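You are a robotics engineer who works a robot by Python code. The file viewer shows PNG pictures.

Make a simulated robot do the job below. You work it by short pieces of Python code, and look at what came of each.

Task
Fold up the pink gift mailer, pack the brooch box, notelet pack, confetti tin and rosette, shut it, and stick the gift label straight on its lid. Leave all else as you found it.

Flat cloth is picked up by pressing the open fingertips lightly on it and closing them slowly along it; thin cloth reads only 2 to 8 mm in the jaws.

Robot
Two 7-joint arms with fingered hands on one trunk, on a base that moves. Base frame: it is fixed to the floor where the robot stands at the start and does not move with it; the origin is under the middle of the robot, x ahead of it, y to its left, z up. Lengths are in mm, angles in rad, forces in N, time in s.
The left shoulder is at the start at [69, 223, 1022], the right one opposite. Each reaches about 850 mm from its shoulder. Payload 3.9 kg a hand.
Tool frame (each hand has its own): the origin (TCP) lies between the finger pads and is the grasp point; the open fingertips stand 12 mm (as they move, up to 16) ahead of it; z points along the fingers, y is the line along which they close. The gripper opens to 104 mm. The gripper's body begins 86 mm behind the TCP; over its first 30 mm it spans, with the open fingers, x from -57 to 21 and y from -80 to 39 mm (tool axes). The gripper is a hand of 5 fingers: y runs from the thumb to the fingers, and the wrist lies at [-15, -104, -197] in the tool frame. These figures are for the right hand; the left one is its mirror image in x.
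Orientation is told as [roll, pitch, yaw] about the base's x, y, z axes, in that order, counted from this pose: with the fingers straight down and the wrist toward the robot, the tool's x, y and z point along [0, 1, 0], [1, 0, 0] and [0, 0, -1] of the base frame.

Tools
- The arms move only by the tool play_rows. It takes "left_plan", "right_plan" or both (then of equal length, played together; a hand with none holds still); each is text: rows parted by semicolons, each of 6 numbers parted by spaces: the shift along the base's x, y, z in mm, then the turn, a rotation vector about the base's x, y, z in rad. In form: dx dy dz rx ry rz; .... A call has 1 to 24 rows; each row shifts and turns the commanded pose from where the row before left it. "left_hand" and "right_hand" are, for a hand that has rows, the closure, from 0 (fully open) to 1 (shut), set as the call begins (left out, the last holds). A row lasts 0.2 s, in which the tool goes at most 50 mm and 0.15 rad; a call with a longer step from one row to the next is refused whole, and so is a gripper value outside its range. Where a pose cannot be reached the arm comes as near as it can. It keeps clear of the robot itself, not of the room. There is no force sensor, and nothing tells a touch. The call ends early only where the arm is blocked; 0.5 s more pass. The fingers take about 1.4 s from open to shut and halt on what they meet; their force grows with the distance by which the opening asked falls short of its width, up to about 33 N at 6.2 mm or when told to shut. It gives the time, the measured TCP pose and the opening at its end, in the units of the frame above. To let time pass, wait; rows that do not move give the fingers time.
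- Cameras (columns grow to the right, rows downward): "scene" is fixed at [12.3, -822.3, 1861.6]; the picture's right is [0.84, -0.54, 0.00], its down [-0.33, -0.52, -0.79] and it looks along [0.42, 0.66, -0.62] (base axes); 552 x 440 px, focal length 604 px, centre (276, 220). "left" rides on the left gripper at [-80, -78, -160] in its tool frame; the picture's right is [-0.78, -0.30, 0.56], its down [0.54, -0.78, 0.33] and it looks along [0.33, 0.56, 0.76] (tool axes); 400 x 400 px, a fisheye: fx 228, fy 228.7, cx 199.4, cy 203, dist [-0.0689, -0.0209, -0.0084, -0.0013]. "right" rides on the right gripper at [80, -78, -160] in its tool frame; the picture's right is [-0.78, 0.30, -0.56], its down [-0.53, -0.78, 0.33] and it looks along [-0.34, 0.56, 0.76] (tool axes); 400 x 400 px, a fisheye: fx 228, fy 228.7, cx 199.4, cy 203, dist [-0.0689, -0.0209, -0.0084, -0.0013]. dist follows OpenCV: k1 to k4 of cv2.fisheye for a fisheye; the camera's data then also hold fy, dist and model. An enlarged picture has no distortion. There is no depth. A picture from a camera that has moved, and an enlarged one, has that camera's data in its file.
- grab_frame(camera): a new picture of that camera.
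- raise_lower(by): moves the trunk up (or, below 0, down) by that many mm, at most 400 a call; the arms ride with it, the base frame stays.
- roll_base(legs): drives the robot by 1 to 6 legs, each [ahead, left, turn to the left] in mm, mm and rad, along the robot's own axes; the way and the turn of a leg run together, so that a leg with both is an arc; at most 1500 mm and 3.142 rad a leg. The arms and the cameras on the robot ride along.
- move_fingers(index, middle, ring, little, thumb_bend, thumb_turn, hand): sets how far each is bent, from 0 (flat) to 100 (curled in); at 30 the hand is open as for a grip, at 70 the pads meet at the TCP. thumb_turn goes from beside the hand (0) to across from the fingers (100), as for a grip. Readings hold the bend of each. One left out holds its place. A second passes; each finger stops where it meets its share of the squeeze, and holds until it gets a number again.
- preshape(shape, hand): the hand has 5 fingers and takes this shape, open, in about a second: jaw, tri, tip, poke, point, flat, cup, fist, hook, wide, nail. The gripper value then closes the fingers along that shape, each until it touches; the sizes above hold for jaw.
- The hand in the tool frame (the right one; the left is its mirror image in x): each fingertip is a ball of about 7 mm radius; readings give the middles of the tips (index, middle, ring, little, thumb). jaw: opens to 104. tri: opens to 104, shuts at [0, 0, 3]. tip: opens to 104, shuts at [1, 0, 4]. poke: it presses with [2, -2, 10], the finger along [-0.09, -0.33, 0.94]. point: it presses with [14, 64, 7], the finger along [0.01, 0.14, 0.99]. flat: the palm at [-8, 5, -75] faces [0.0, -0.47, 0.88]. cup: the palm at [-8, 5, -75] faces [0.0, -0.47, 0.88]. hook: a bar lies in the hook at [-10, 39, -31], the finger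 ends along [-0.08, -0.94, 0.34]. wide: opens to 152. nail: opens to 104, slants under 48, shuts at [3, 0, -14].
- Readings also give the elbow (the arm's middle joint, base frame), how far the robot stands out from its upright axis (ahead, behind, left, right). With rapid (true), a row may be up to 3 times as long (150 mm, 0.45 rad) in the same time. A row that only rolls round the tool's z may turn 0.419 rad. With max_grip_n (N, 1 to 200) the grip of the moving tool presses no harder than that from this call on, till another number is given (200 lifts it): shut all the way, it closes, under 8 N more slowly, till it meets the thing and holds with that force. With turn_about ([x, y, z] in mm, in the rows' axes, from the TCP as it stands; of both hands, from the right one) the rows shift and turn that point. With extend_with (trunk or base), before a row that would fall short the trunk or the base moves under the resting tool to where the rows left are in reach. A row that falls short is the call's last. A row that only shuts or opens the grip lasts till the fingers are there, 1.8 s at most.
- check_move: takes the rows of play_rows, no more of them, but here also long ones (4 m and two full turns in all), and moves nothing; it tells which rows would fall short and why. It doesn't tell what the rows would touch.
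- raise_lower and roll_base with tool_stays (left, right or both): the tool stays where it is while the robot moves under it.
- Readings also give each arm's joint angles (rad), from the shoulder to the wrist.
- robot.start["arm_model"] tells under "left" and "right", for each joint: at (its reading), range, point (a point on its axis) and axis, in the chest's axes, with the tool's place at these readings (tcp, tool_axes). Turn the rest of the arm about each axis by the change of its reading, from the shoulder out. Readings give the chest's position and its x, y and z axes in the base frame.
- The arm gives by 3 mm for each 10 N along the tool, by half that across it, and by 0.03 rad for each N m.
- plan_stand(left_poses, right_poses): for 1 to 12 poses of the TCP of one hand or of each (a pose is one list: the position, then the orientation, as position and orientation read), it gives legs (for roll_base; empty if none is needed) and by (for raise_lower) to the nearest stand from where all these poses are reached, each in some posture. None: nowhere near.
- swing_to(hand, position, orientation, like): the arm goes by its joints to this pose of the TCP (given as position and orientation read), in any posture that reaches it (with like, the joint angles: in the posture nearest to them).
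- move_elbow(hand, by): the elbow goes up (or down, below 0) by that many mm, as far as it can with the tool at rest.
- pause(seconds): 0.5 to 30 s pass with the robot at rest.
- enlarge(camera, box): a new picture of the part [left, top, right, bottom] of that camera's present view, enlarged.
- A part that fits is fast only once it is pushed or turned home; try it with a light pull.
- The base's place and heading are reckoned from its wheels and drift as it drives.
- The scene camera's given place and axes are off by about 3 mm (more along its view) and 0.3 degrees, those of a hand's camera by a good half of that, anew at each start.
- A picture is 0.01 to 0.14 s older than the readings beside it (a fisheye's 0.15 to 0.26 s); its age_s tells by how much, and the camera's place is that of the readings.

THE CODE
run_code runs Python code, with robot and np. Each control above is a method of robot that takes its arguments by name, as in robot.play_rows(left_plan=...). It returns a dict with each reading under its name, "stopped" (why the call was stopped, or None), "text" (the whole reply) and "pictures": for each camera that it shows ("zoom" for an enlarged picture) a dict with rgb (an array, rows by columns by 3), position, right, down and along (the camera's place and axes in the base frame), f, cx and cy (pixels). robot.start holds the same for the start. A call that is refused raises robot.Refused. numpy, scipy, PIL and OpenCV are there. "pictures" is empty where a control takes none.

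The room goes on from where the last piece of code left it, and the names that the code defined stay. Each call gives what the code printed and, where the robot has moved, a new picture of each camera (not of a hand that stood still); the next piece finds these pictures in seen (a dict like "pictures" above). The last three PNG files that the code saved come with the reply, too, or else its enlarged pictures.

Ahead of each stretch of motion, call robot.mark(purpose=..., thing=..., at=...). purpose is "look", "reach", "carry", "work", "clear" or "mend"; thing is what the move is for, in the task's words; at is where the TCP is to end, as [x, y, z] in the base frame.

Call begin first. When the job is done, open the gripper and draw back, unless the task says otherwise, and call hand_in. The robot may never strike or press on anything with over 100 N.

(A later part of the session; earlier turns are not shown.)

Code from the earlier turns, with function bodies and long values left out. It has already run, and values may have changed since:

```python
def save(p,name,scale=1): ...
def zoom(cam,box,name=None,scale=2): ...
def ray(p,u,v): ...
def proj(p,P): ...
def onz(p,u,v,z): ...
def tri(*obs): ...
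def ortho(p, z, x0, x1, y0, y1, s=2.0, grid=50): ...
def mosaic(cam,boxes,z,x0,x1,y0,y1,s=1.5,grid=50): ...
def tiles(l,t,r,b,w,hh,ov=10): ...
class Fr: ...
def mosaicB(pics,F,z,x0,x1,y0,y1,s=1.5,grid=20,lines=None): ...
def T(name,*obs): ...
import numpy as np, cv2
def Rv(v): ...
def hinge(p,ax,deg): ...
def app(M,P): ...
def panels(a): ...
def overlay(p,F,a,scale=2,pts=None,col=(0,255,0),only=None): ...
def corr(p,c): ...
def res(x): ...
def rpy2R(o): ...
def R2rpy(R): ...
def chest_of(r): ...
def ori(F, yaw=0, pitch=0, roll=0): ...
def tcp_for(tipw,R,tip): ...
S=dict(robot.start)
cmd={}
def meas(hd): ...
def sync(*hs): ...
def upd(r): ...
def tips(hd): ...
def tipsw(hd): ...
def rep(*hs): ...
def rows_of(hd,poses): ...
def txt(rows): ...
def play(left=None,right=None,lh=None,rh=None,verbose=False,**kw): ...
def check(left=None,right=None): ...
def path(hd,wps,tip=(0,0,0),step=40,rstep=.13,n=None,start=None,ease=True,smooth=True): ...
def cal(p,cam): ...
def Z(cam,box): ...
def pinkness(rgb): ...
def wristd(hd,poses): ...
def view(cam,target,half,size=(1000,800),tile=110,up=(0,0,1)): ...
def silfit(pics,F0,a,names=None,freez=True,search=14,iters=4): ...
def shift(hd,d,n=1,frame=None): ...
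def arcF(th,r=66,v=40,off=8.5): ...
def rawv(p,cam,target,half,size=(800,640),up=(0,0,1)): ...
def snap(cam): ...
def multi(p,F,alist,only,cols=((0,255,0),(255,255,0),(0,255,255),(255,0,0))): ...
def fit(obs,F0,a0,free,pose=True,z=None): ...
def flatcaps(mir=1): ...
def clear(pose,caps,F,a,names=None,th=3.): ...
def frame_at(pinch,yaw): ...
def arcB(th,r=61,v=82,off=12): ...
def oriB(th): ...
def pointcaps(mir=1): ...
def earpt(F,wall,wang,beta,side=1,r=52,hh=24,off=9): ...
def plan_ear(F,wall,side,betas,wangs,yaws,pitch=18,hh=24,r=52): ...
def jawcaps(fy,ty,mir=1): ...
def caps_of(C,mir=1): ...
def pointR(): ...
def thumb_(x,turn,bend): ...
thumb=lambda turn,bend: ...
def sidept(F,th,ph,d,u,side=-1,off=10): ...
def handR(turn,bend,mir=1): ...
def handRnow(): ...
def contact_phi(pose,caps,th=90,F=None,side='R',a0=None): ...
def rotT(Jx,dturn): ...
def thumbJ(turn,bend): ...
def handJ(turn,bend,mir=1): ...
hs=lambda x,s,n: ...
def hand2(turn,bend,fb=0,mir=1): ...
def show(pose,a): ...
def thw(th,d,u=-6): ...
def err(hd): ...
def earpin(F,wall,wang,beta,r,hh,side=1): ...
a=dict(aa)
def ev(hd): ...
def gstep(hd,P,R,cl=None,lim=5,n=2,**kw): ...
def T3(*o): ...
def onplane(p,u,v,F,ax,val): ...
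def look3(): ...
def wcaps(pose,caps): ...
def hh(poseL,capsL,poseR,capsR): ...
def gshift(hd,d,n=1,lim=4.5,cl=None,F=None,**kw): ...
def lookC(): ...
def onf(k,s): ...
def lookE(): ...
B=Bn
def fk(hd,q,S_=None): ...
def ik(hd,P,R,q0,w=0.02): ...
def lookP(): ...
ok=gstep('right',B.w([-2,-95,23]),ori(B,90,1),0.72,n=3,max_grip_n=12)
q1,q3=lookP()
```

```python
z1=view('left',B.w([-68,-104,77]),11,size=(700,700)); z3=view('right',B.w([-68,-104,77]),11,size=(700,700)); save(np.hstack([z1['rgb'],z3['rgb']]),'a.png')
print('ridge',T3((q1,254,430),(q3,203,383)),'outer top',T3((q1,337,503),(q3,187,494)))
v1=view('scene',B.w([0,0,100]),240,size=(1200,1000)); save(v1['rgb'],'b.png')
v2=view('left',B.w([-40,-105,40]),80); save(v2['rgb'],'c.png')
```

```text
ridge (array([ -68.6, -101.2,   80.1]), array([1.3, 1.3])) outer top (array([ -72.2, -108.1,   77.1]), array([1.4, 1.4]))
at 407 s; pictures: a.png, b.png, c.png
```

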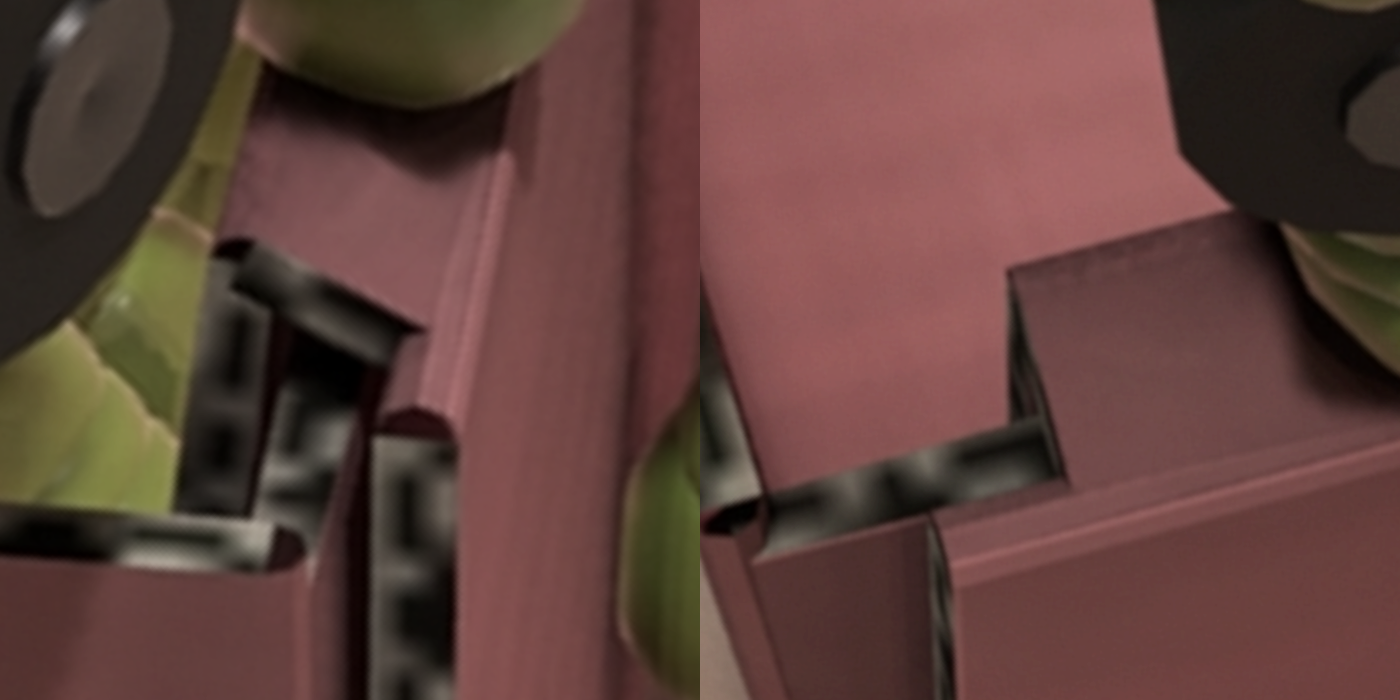

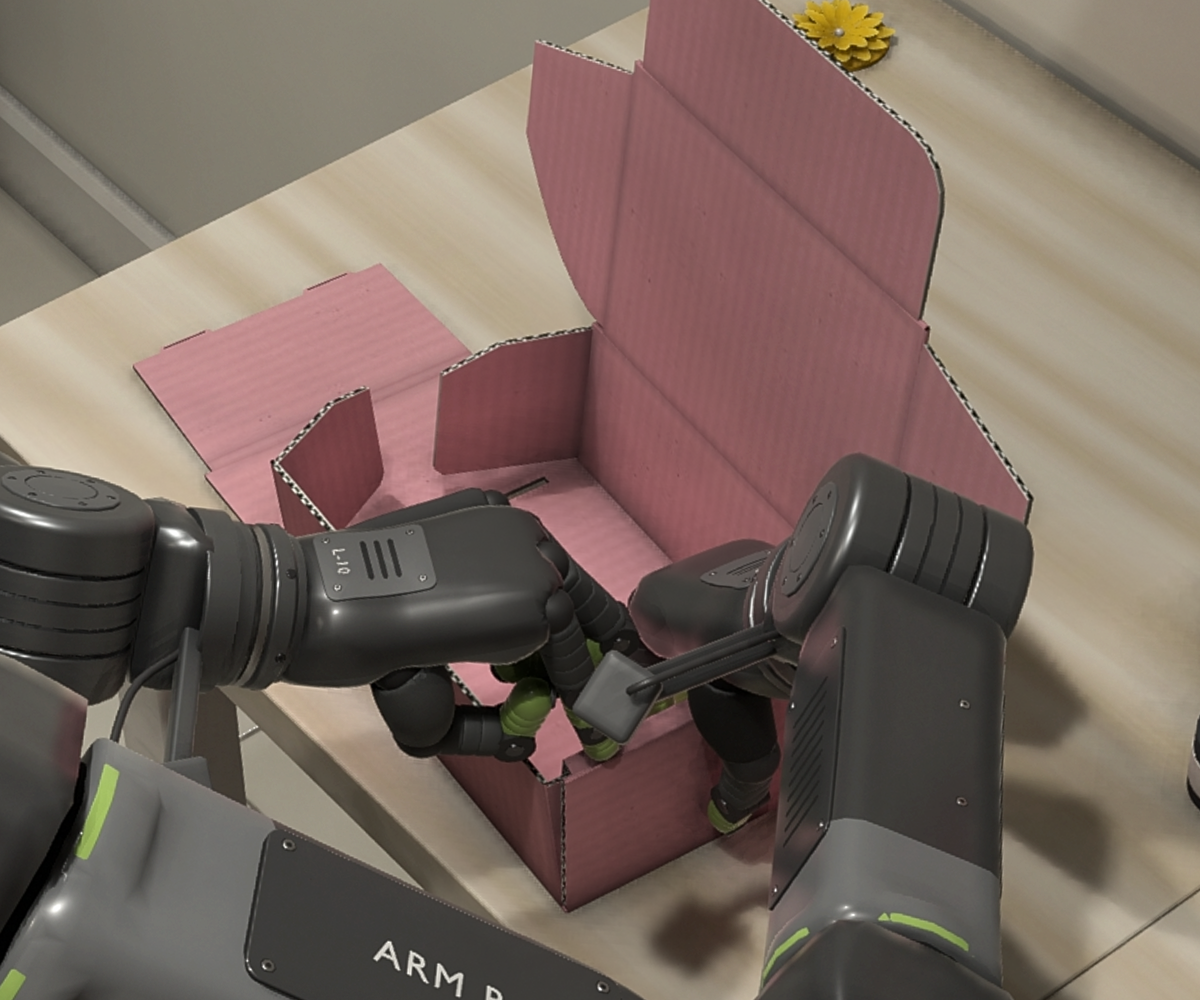

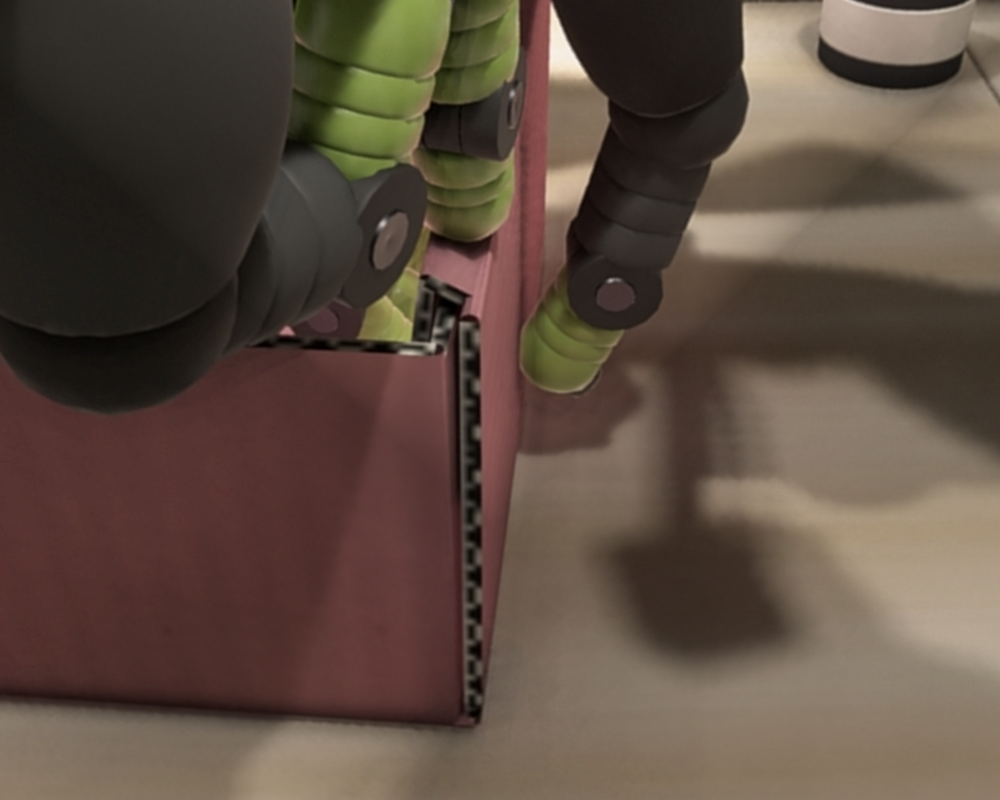

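```python
ok=gshift('left',[-0.5,1,-5],n=3,lim=13)
print('R',ev('right'),S['right_finger_gap'])
def lookZ():
    z1=view('left',B.w([-64,-104,79]),16,size=(700,700)); z3=view('right',B.w([-62,-104,80]),20,size=(700,700)); save(np.hstack([z1['rgb'],z3['rgb']]),'a.png')
    v1=view('scene',B.w([-45,-100,75]),85); save(v1['rgb'],'b.png'); return z1,z3
z1,z3=lookZ()
```

```text
left t None err [-0.6 -0.1 11.6] gap 0.0 bend [70.0, 93.0, 95.0, 96.0, 100.0, 100.0] tips [[-56.0, -104.0, 85.0], [-85.0, -84.0, 125.0], [-84.0, -100.0, 120.0]]
R [ 0.8 -0.4  1.5] 27.9
at 409 s; pictures: scene, right, a.png, b.png
```

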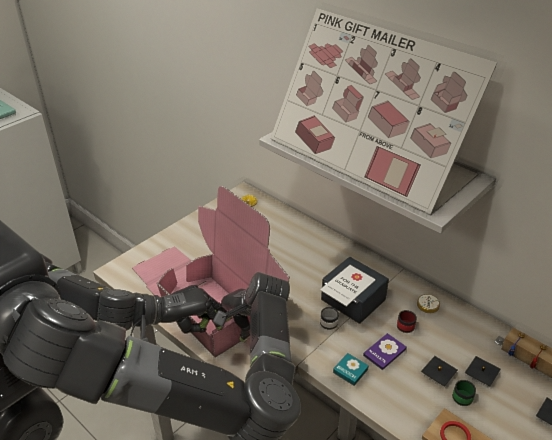

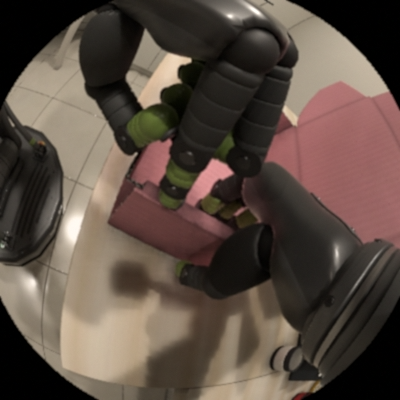

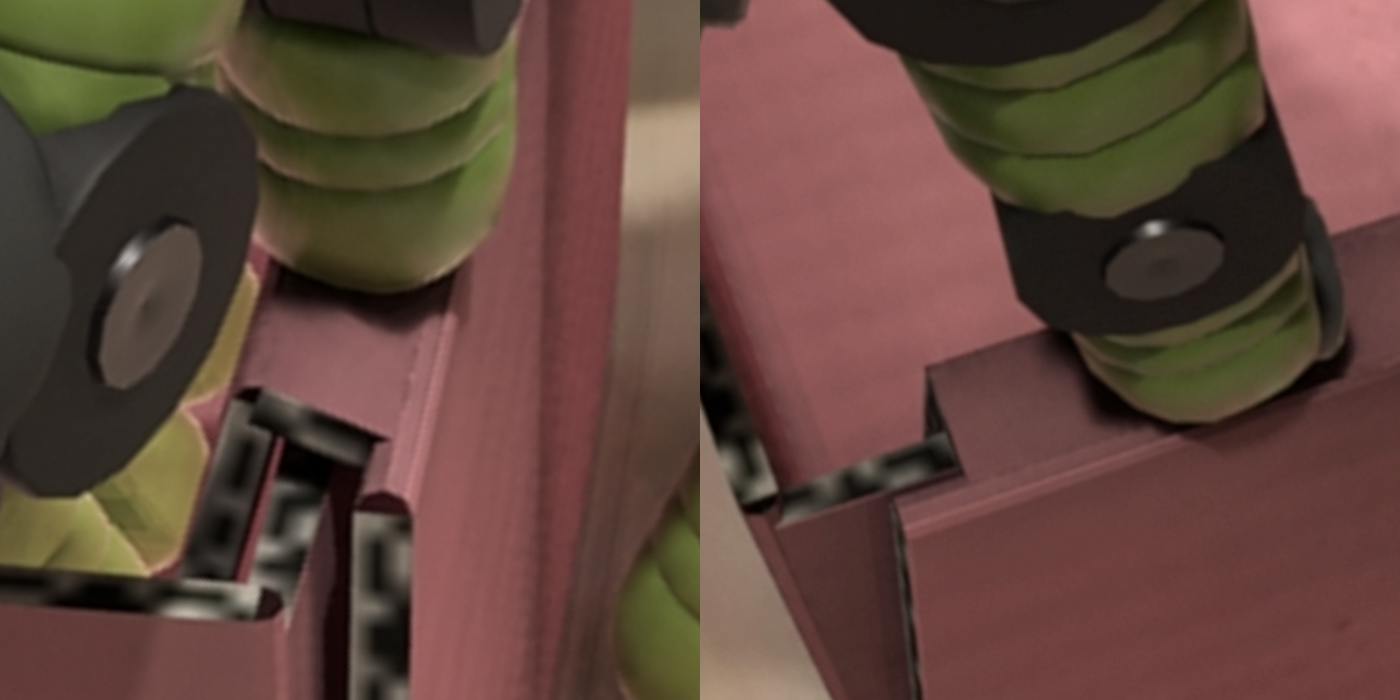

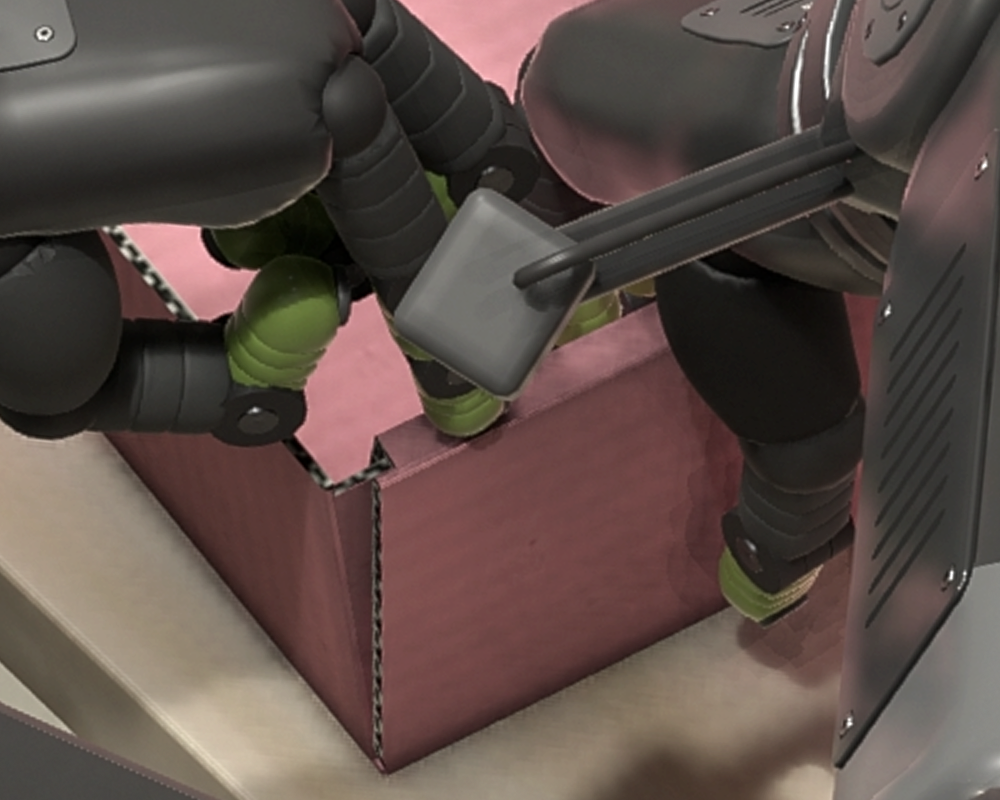

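```python
v1=view('scene',B.w([0,0,100]),240,size=(1200,1000))
v3=view('right',B.w([-10,-108,10]),90); save(v1['rgb'],'a.png'); save(v3['rgb'],'b.png')
print(B.l(tipsw('right')).round(1).tolist())
```

```text
[[-6.8, -74.6, 21.0], [9.6, -72.8, 20.3], [26.4, -73.7, 24.2], [41.7, -71.4, 37.0], [-1.4, -117.7, 21.5]]
at 409 s; pictures: a.png, b.png
```

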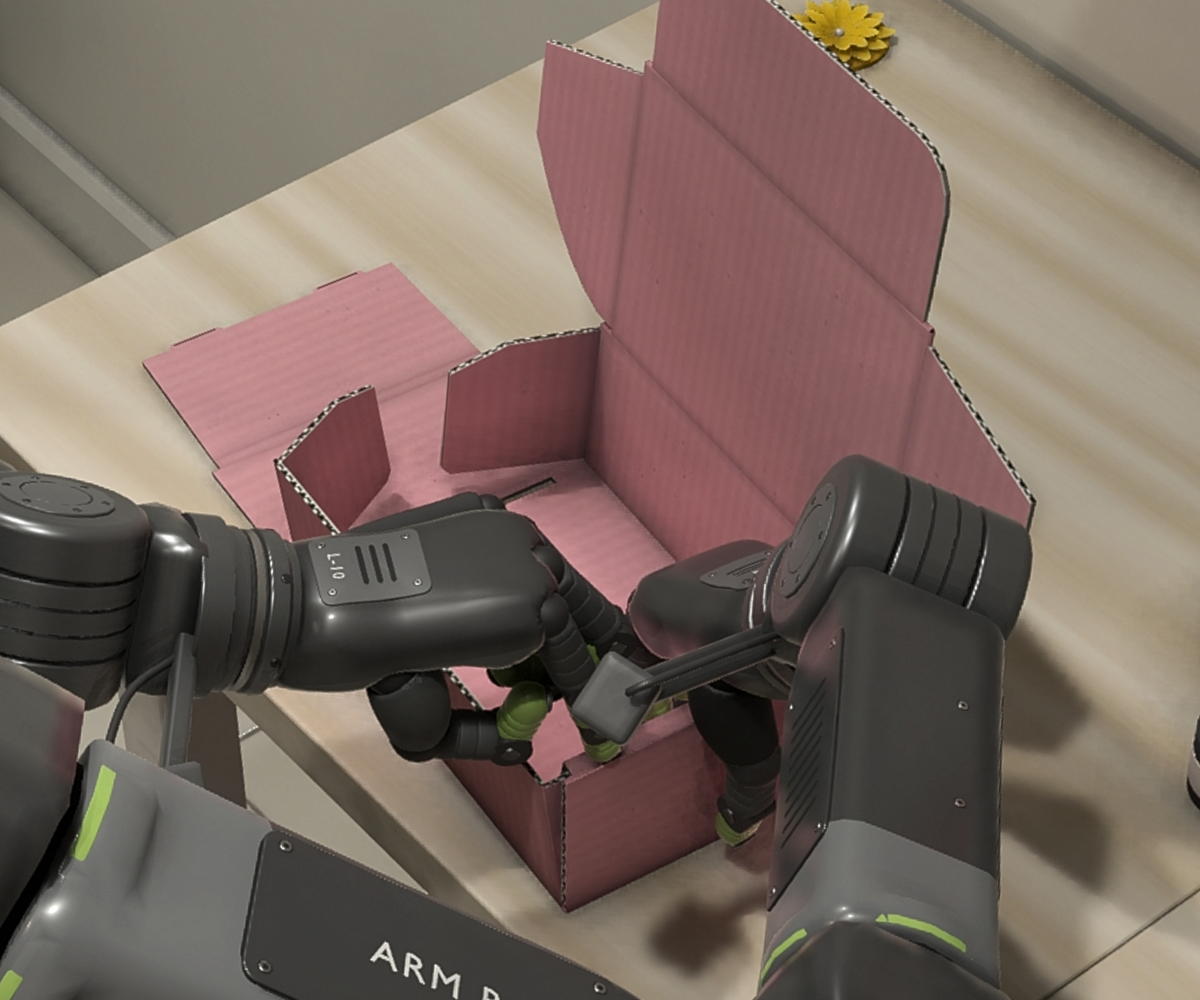

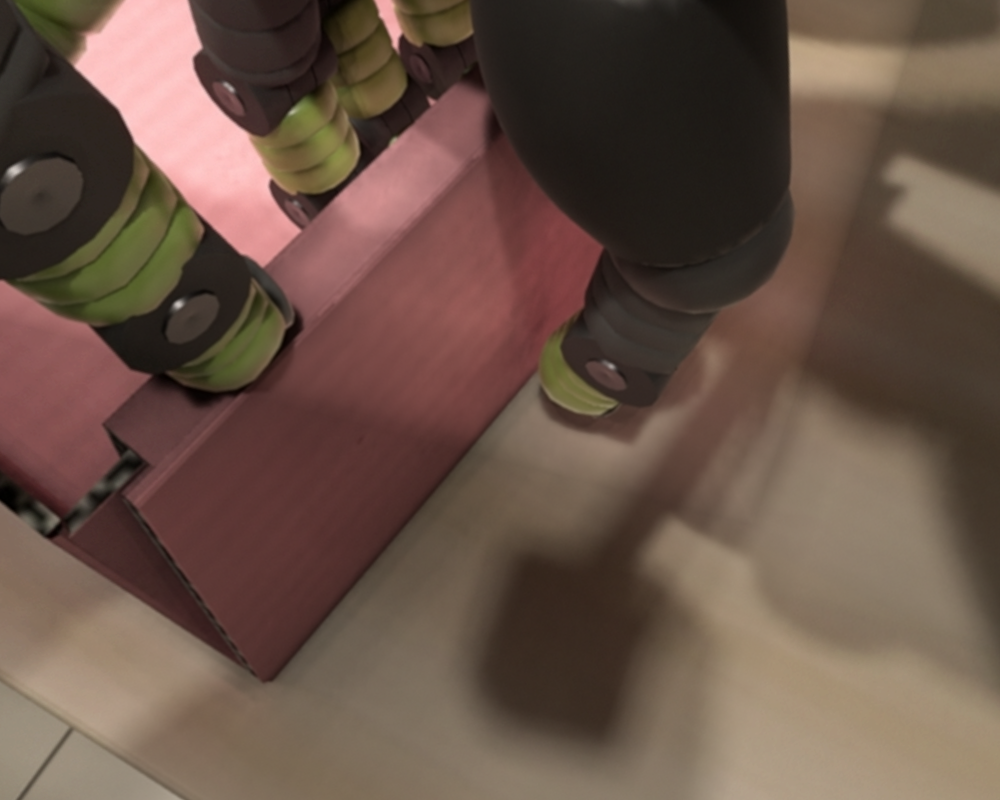

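```python
obs=[(v1,(585,459),'base',2),(v1,(277,462),'front',2),(v1,(391,263),'iL',2),(v1,(143,364),'iL',11),(v1,(213,472),'sL',3),(v3,(266,679),'base',0),(v1,(567,910),'base',0),(v3,(55,535),'front',8),
(v1,(650,63),'lid',2),(v1,(931,324),'lid',3),(v1,(602,325),'back',2),(v1,(449,373),'ebL',3),(v1,(442,466),'ebL',2),(v1,(373,387),'efL',3),(v1,(389,470),'efL',2)]
Bn,aa=fit(obs,B,dict(a),['front','back','lid','efL','ebL'],z=783)
B=Bn; a.update(aa); p0=B.l(cmd['right'][0]); print(p0,B.l(tipsw('right')).round(1).tolist(),B.l(tipsw('left'))[0])
robot.mark(purpose="work",thing="pink gift mailer, right inner side wall into its slots",at=B.w([p0[0],-104,20]).round().tolist())
ok=gshift('left',[0,0,-2.5],n=1,lim=16)
ok=gstep('right',B.w([p0[0],-104,20]),ori(B,90,3),1.0,n=4,max_grip_n=20)
print('L',ev('left'),B.l(tipsw('left')).round(1)[0])
z1,z3=lookZ()
```

```text
fit T [-44.5 -32.7   1. ] yaw -7.09 {'front': 83.7, 'back': 83.9, 'ebL': 73.7, 'efL': 64.4, 'lid': -0.9, 'efR': 89.0, 'ebR': 89.0, 'sR': 90.0, 'iR': 168.0, 'sL': 0.3, 'iL': 0.0} res mm [0.5 0.7 1.2 0.4 1.6 1.7 0.6 1.1 1.1 3.5 0.5 0.2 0.2 0.2 0.1]
[ -1.2 -99.9  23. ] [[-4.4, -79.2, 21.0], [12.1, -78.7, 20.3], [28.8, -80.9, 24.2], [44.2, -79.8, 37.0], [-2.4, -122.5, 21.5]] [ -55.6 -104.3   85. ]
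left t None err [-0.1 -1.8 12.7] gap 0.0 bend [70.0, 93.0, 95.0, 96.0, 100.0, 100.0] tips [[-56.0, -106.0, 84.0], [-82.0, -84.0, 123.0], [-83.0, -100.0, 119.0]]
right t None err [ 1.4 -0.7  1.9] gap 14.6 bend [67.0, 66.0, 65.0, 69.0, 65.0, 100.0] tips [[-5.0, -92.0, 18.0], [11.0, -91.0, 19.0], [-1.0, -114.0, 21.0]]
L [-0.9 -2.3 12.4] [ -55.3 -106.2   83.1]
at 411 s; pictures: scene, right, a.png, b.png
```

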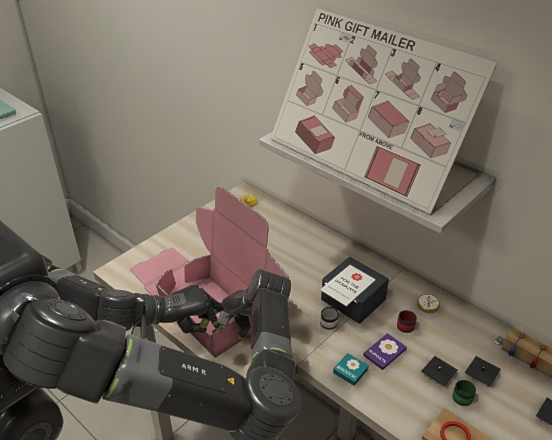

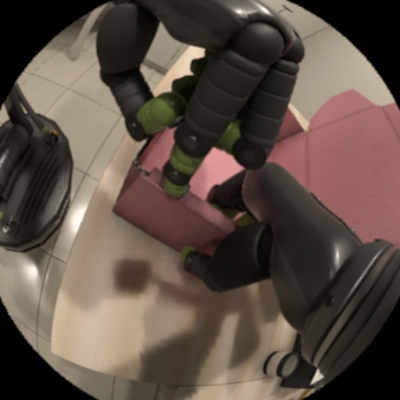

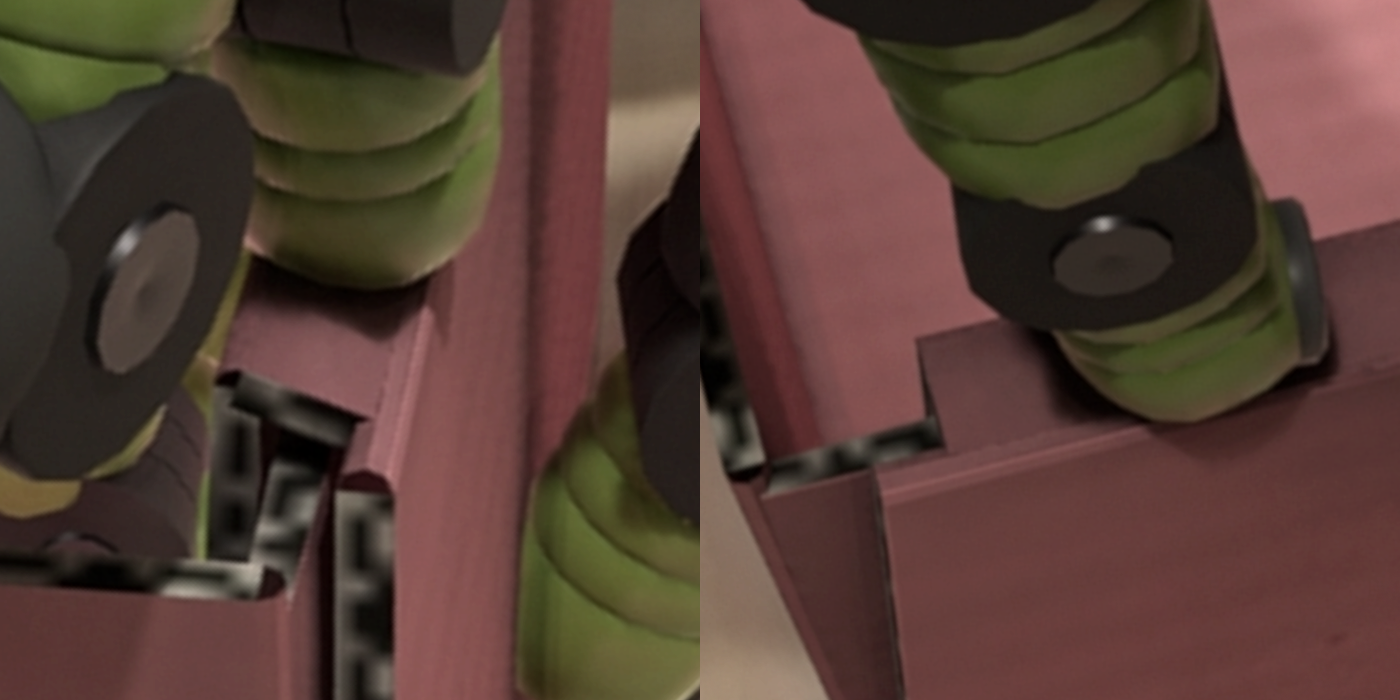

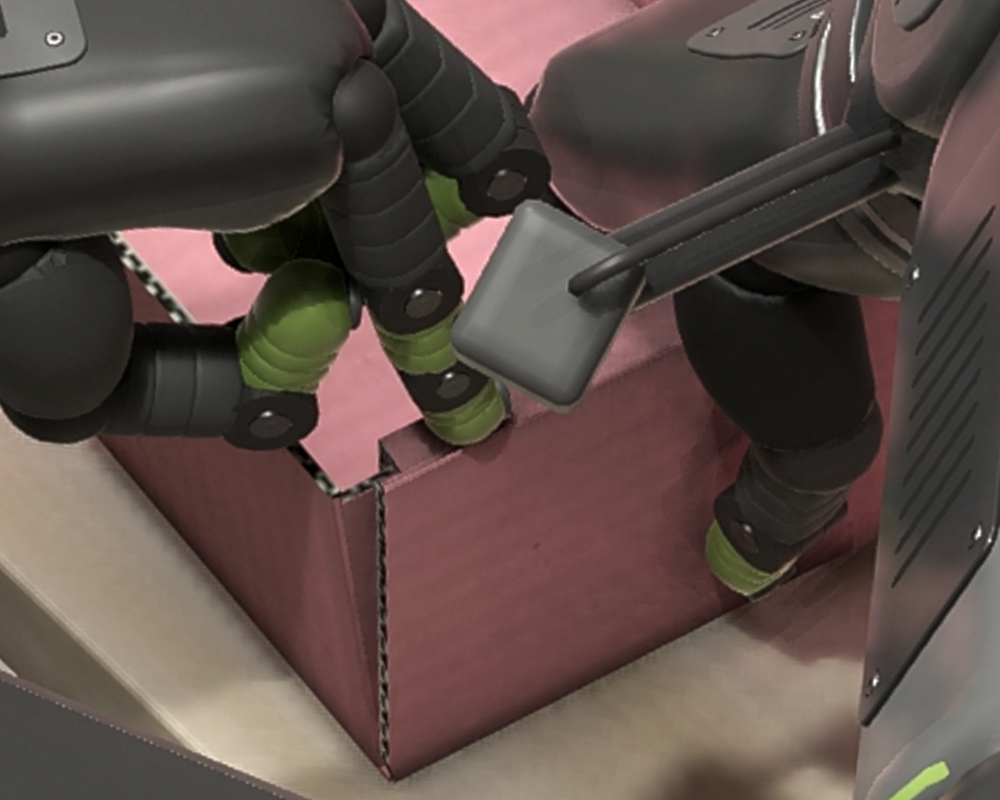

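```python
ok=gshift('right',[0,-1.5,-1],n=3,cl=1.0,max_grip_n=200,lim=6)
print('L',ev('left'),B.l(tipsw('left')).round(1)[0])
z1,z3=lookZ()
```

```text
right t None err [0.  0.6 2.2] gap 9.9 bend [69.0, 68.0, 68.0, 70.0, 67.0, 100.0] tips [[-5.0, -95.0, 17.0], [10.0, -94.0, 18.0], [-1.0, -112.0, 22.0]]
L [ 0.9 -1.8 13. ] [ -56.8 -106.6   83.6]
at 412 s; pictures: scene, right, a.png, b.png
```

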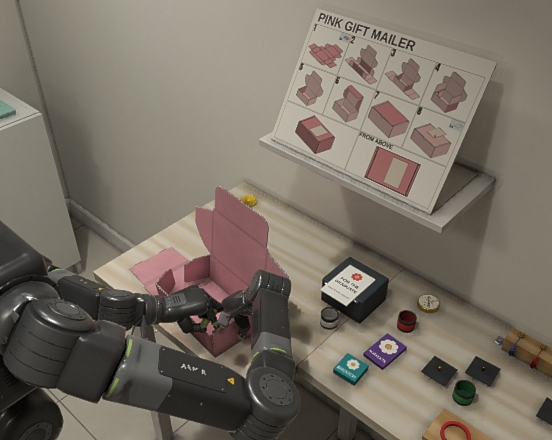

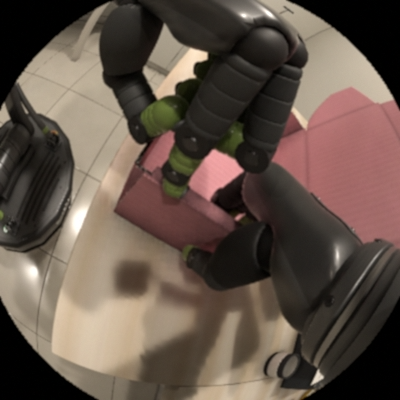

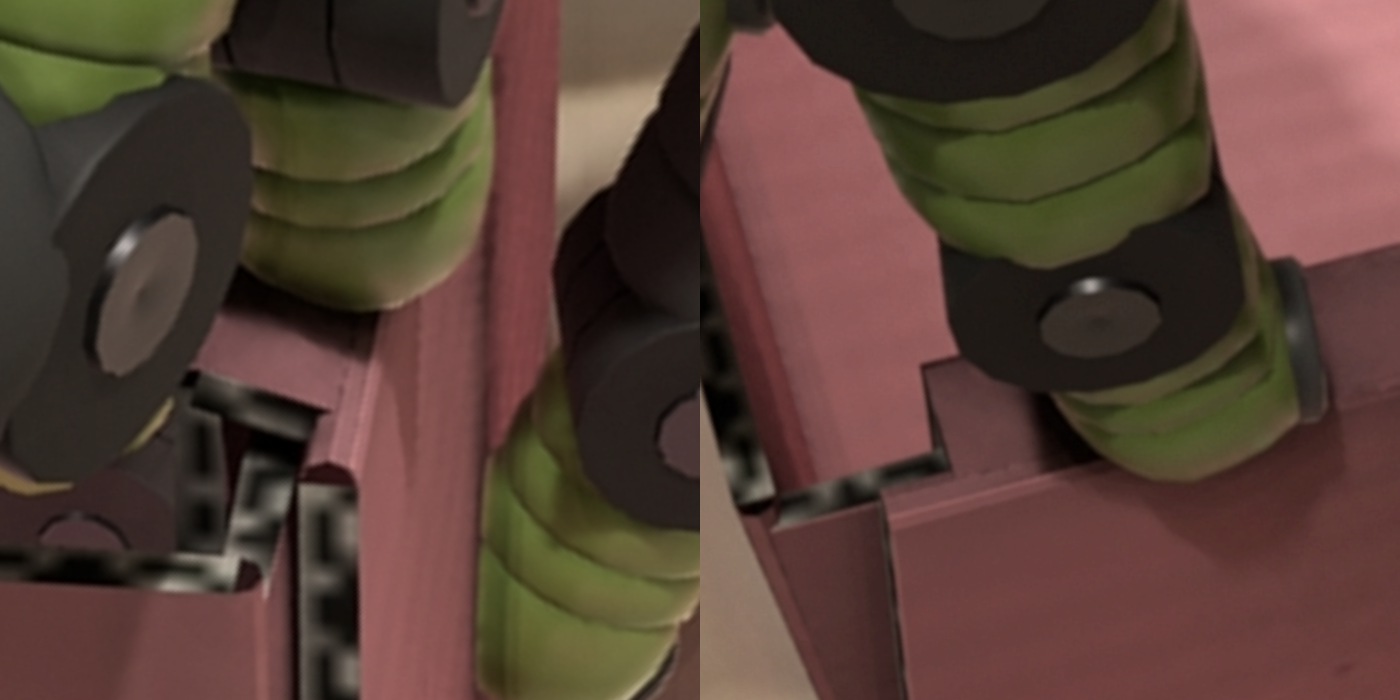

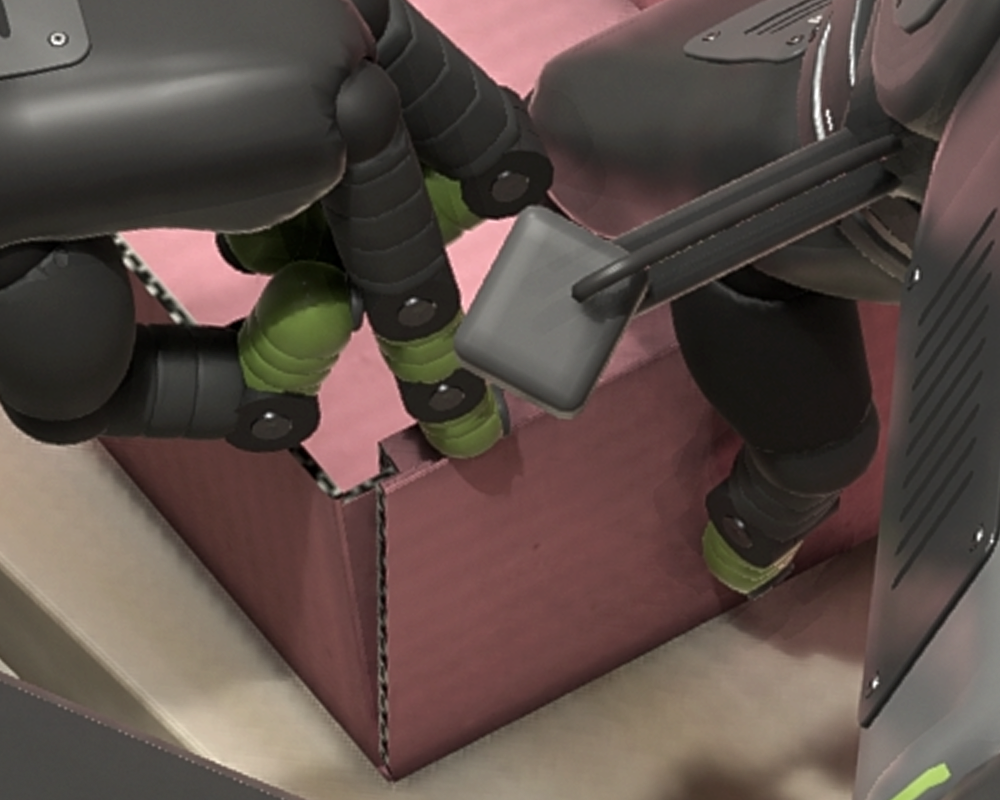

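```python
ok=gshift('left',[1,0,18],n=3,lim=6)
z1=view('left',B.w([-62,-104,82]),20,size=(700,700)); z3=view('right',B.w([-60,-104,84]),22,size=(700,700)); save(np.hstack([z1['rgb'],z3['rgb']]),'a.png')
print('R',ev('right'),S['right_finger_gap'])
```

```text
left t None err [-0.1 -0.3  0.2] gap 0.0 bend [74.0, 93.0, 95.0, 96.0, 100.0, 100.0] tips [[-64.0, -104.0, 87.0], [-81.0, -83.0, 129.0], [-82.0, -99.0, 125.0]]
R [1.5 0.2 2.2] 9.3
at 414 s; pictures: scene, left, a.png
```

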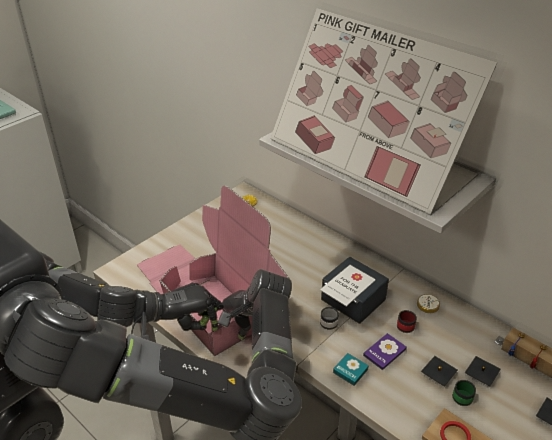

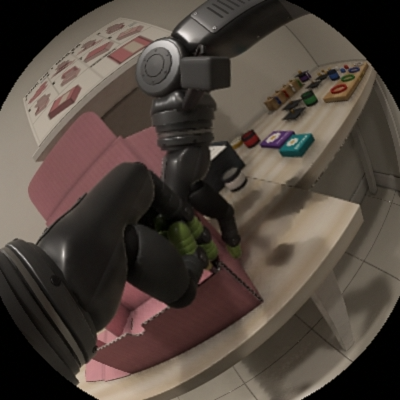

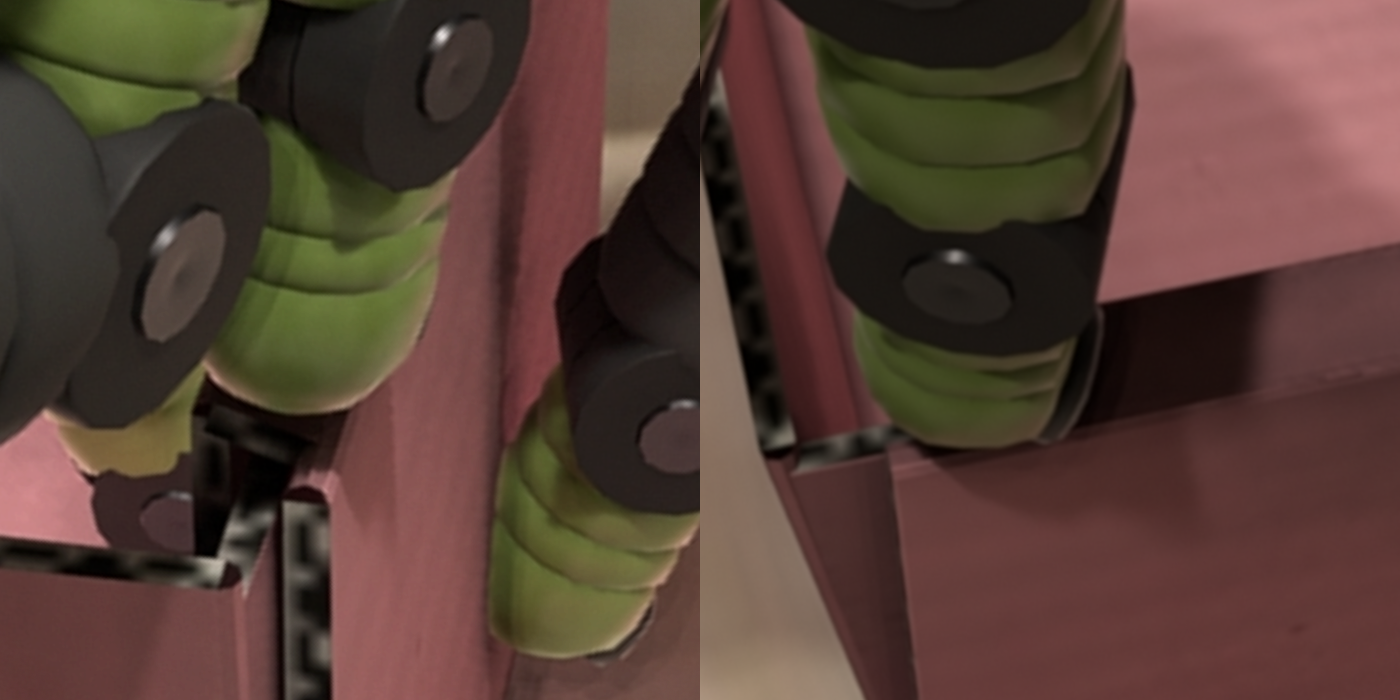

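```python
print('ridge',T3((z1,203,404),(z3,205,337)),'outer top',T3((z1,308,487),(z3,192,455)),'tip',T3((z1,320,305),(z3,272,352)))
print('ridge line via right cam',onplane(z3,410,303,B,2,80),onplane(z3,690,247,B,2,80))
print('outer edge',onplane(z3,200,470,B,2,77),onplane(z3,690,385,B,2,77))
print(B.l(tipsw('right')).round(1).tolist())
```

```text
ridge (array([-67.8, -97. ,  80.8]), array([0.8, 0.8])) outer top (array([ -70.5, -103.5,   77.5]), array([0.9, 0.9])) tip (array([ -64.8, -103.3,   86. ]), array([0.8, 0.8]))
ridge line via right cam [-54.2 -98.6  80. ] [-34.5 -99.5  80. ]
outer edge [ -70.5 -105.5   77. ] [ -37.7 -108.3   77. ]
[[-3.2, -95.4, 17.5], [11.1, -94.5, 18.3], [27.2, -94.9, 22.6], [42.5, -95.4, 33.8], [0.3, -112.6, 21.6]]
at 414 s; pictures: none, as the robot has not moved
```

```python
robot.mark(purpose="work",thing="pink gift mailer, press right side wall home",at=B.w([-56,-100,75]).round().tolist())
P0,R0=cmd['left']
pp=path('left',[(P0+B.R@np.array([3,2,4]),None),(P0+B.R@np.array([7,3.5,1]),None),(P0+B.R@np.array([5,3.5,-9]),None)],n=4,ease=False)
r=play(left=pp); print(ev('left'),B.l(tipsw('left')).round(1)[0])
z1,z3=lookZ()
```

```text
[ 1.3 -0.3  4.2] [ -51.4 -100.1   83.2]
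at 415 s; pictures: scene, left, a.png, b.png
```

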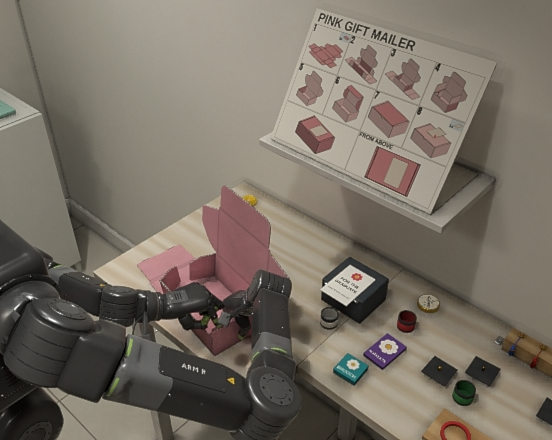

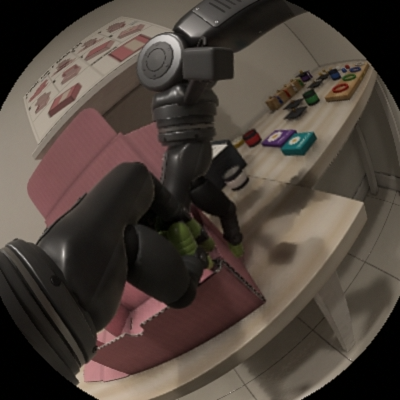

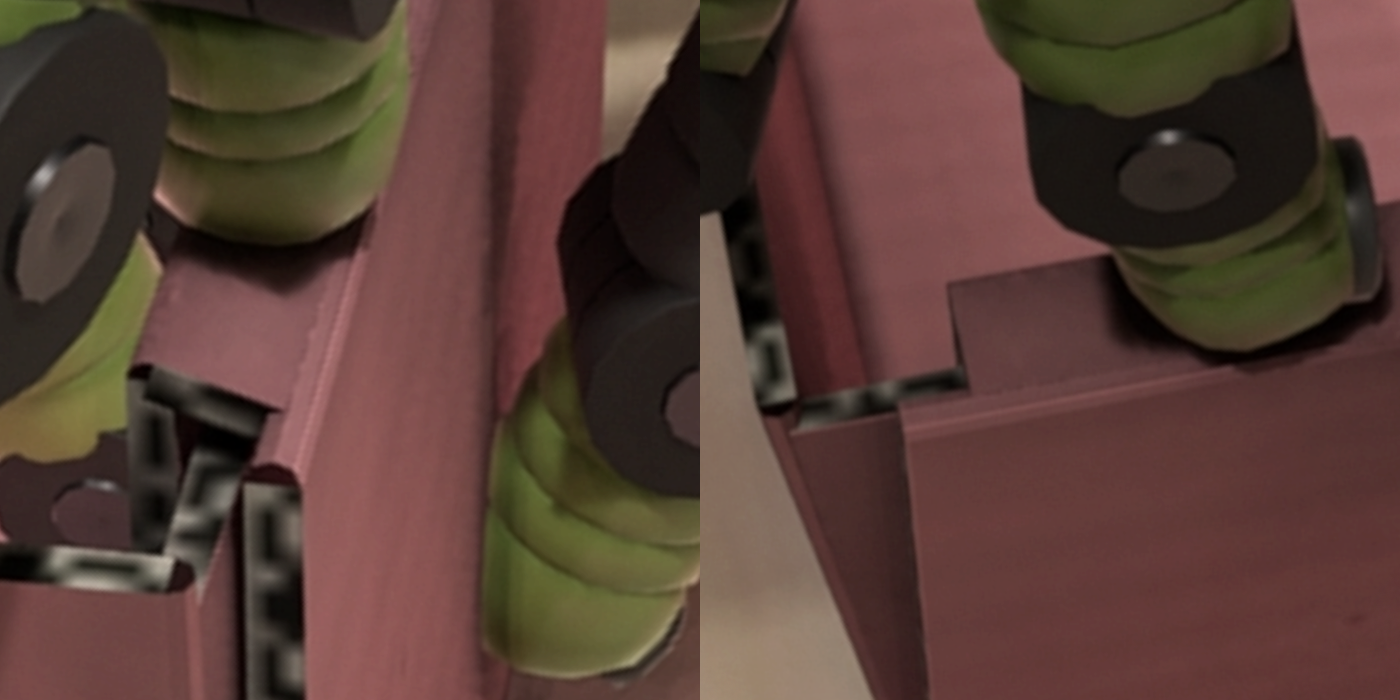

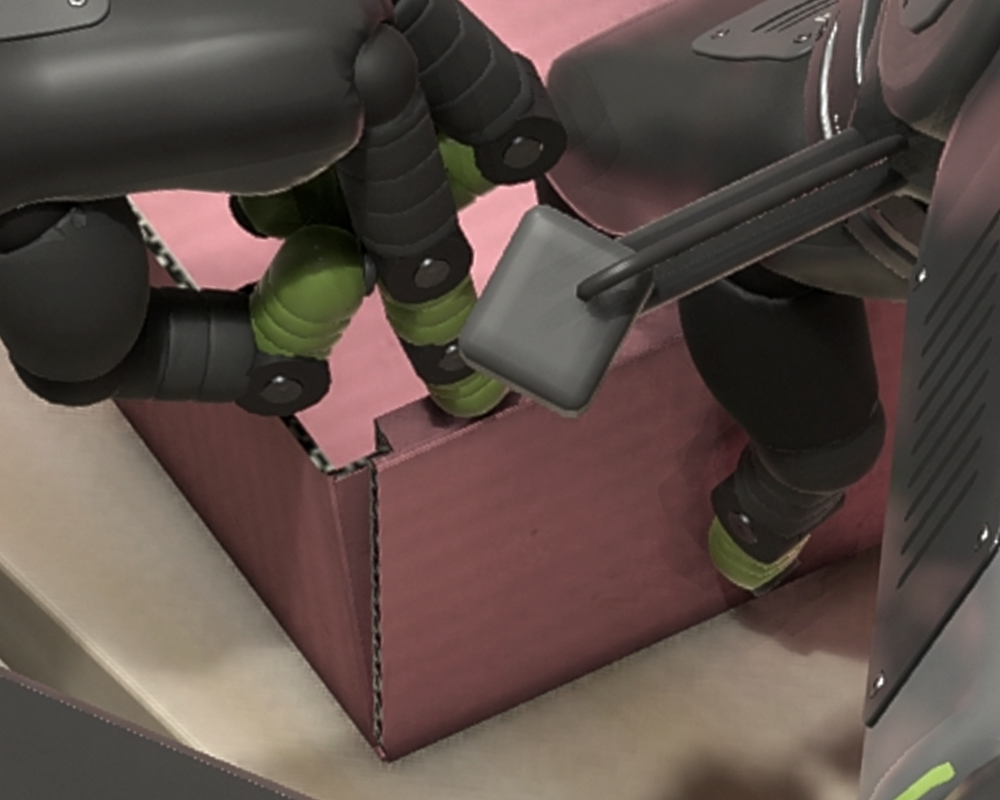

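```python
ok=gshift('left',[-1,2.5,-8],n=3,lim=15)
z1,z3=lookZ(); im1=np.hstack([z1['rgb'],z3['rgb']])
ok=gshift('right',[0,0,-2],n=3,cl=0.80,max_grip_n=10,lim=6)
print('L',ev('left'),B.l(tipsw('left')).round(1)[0])
z1,z3=lookZ(); save(im1,'c.png')
```

```text
left t None err [-2.6 -0.9 12.7] gap 0.0 bend [70.0, 93.0, 95.0, 96.0, 100.0, 100.0] tips [[-51.0, -100.0, 85.0], [-80.0, -77.0, 124.0], [-81.0, -93.0, 120.0]]
right t None err [-0.5  0.8  1.8] gap 20.5 bend [62.0, 62.0, 62.0, 62.0, 62.0, 100.0] tips [[-8.0, -88.0, 14.0], [9.0, -89.0, 14.0], [-2.0, -123.0, 16.0]]
L [-0.7 -2.7 11.3] [-51.1 -99.9  84.1]
at 418 s; pictures: scene, right, a.png, b.png, c.png
```

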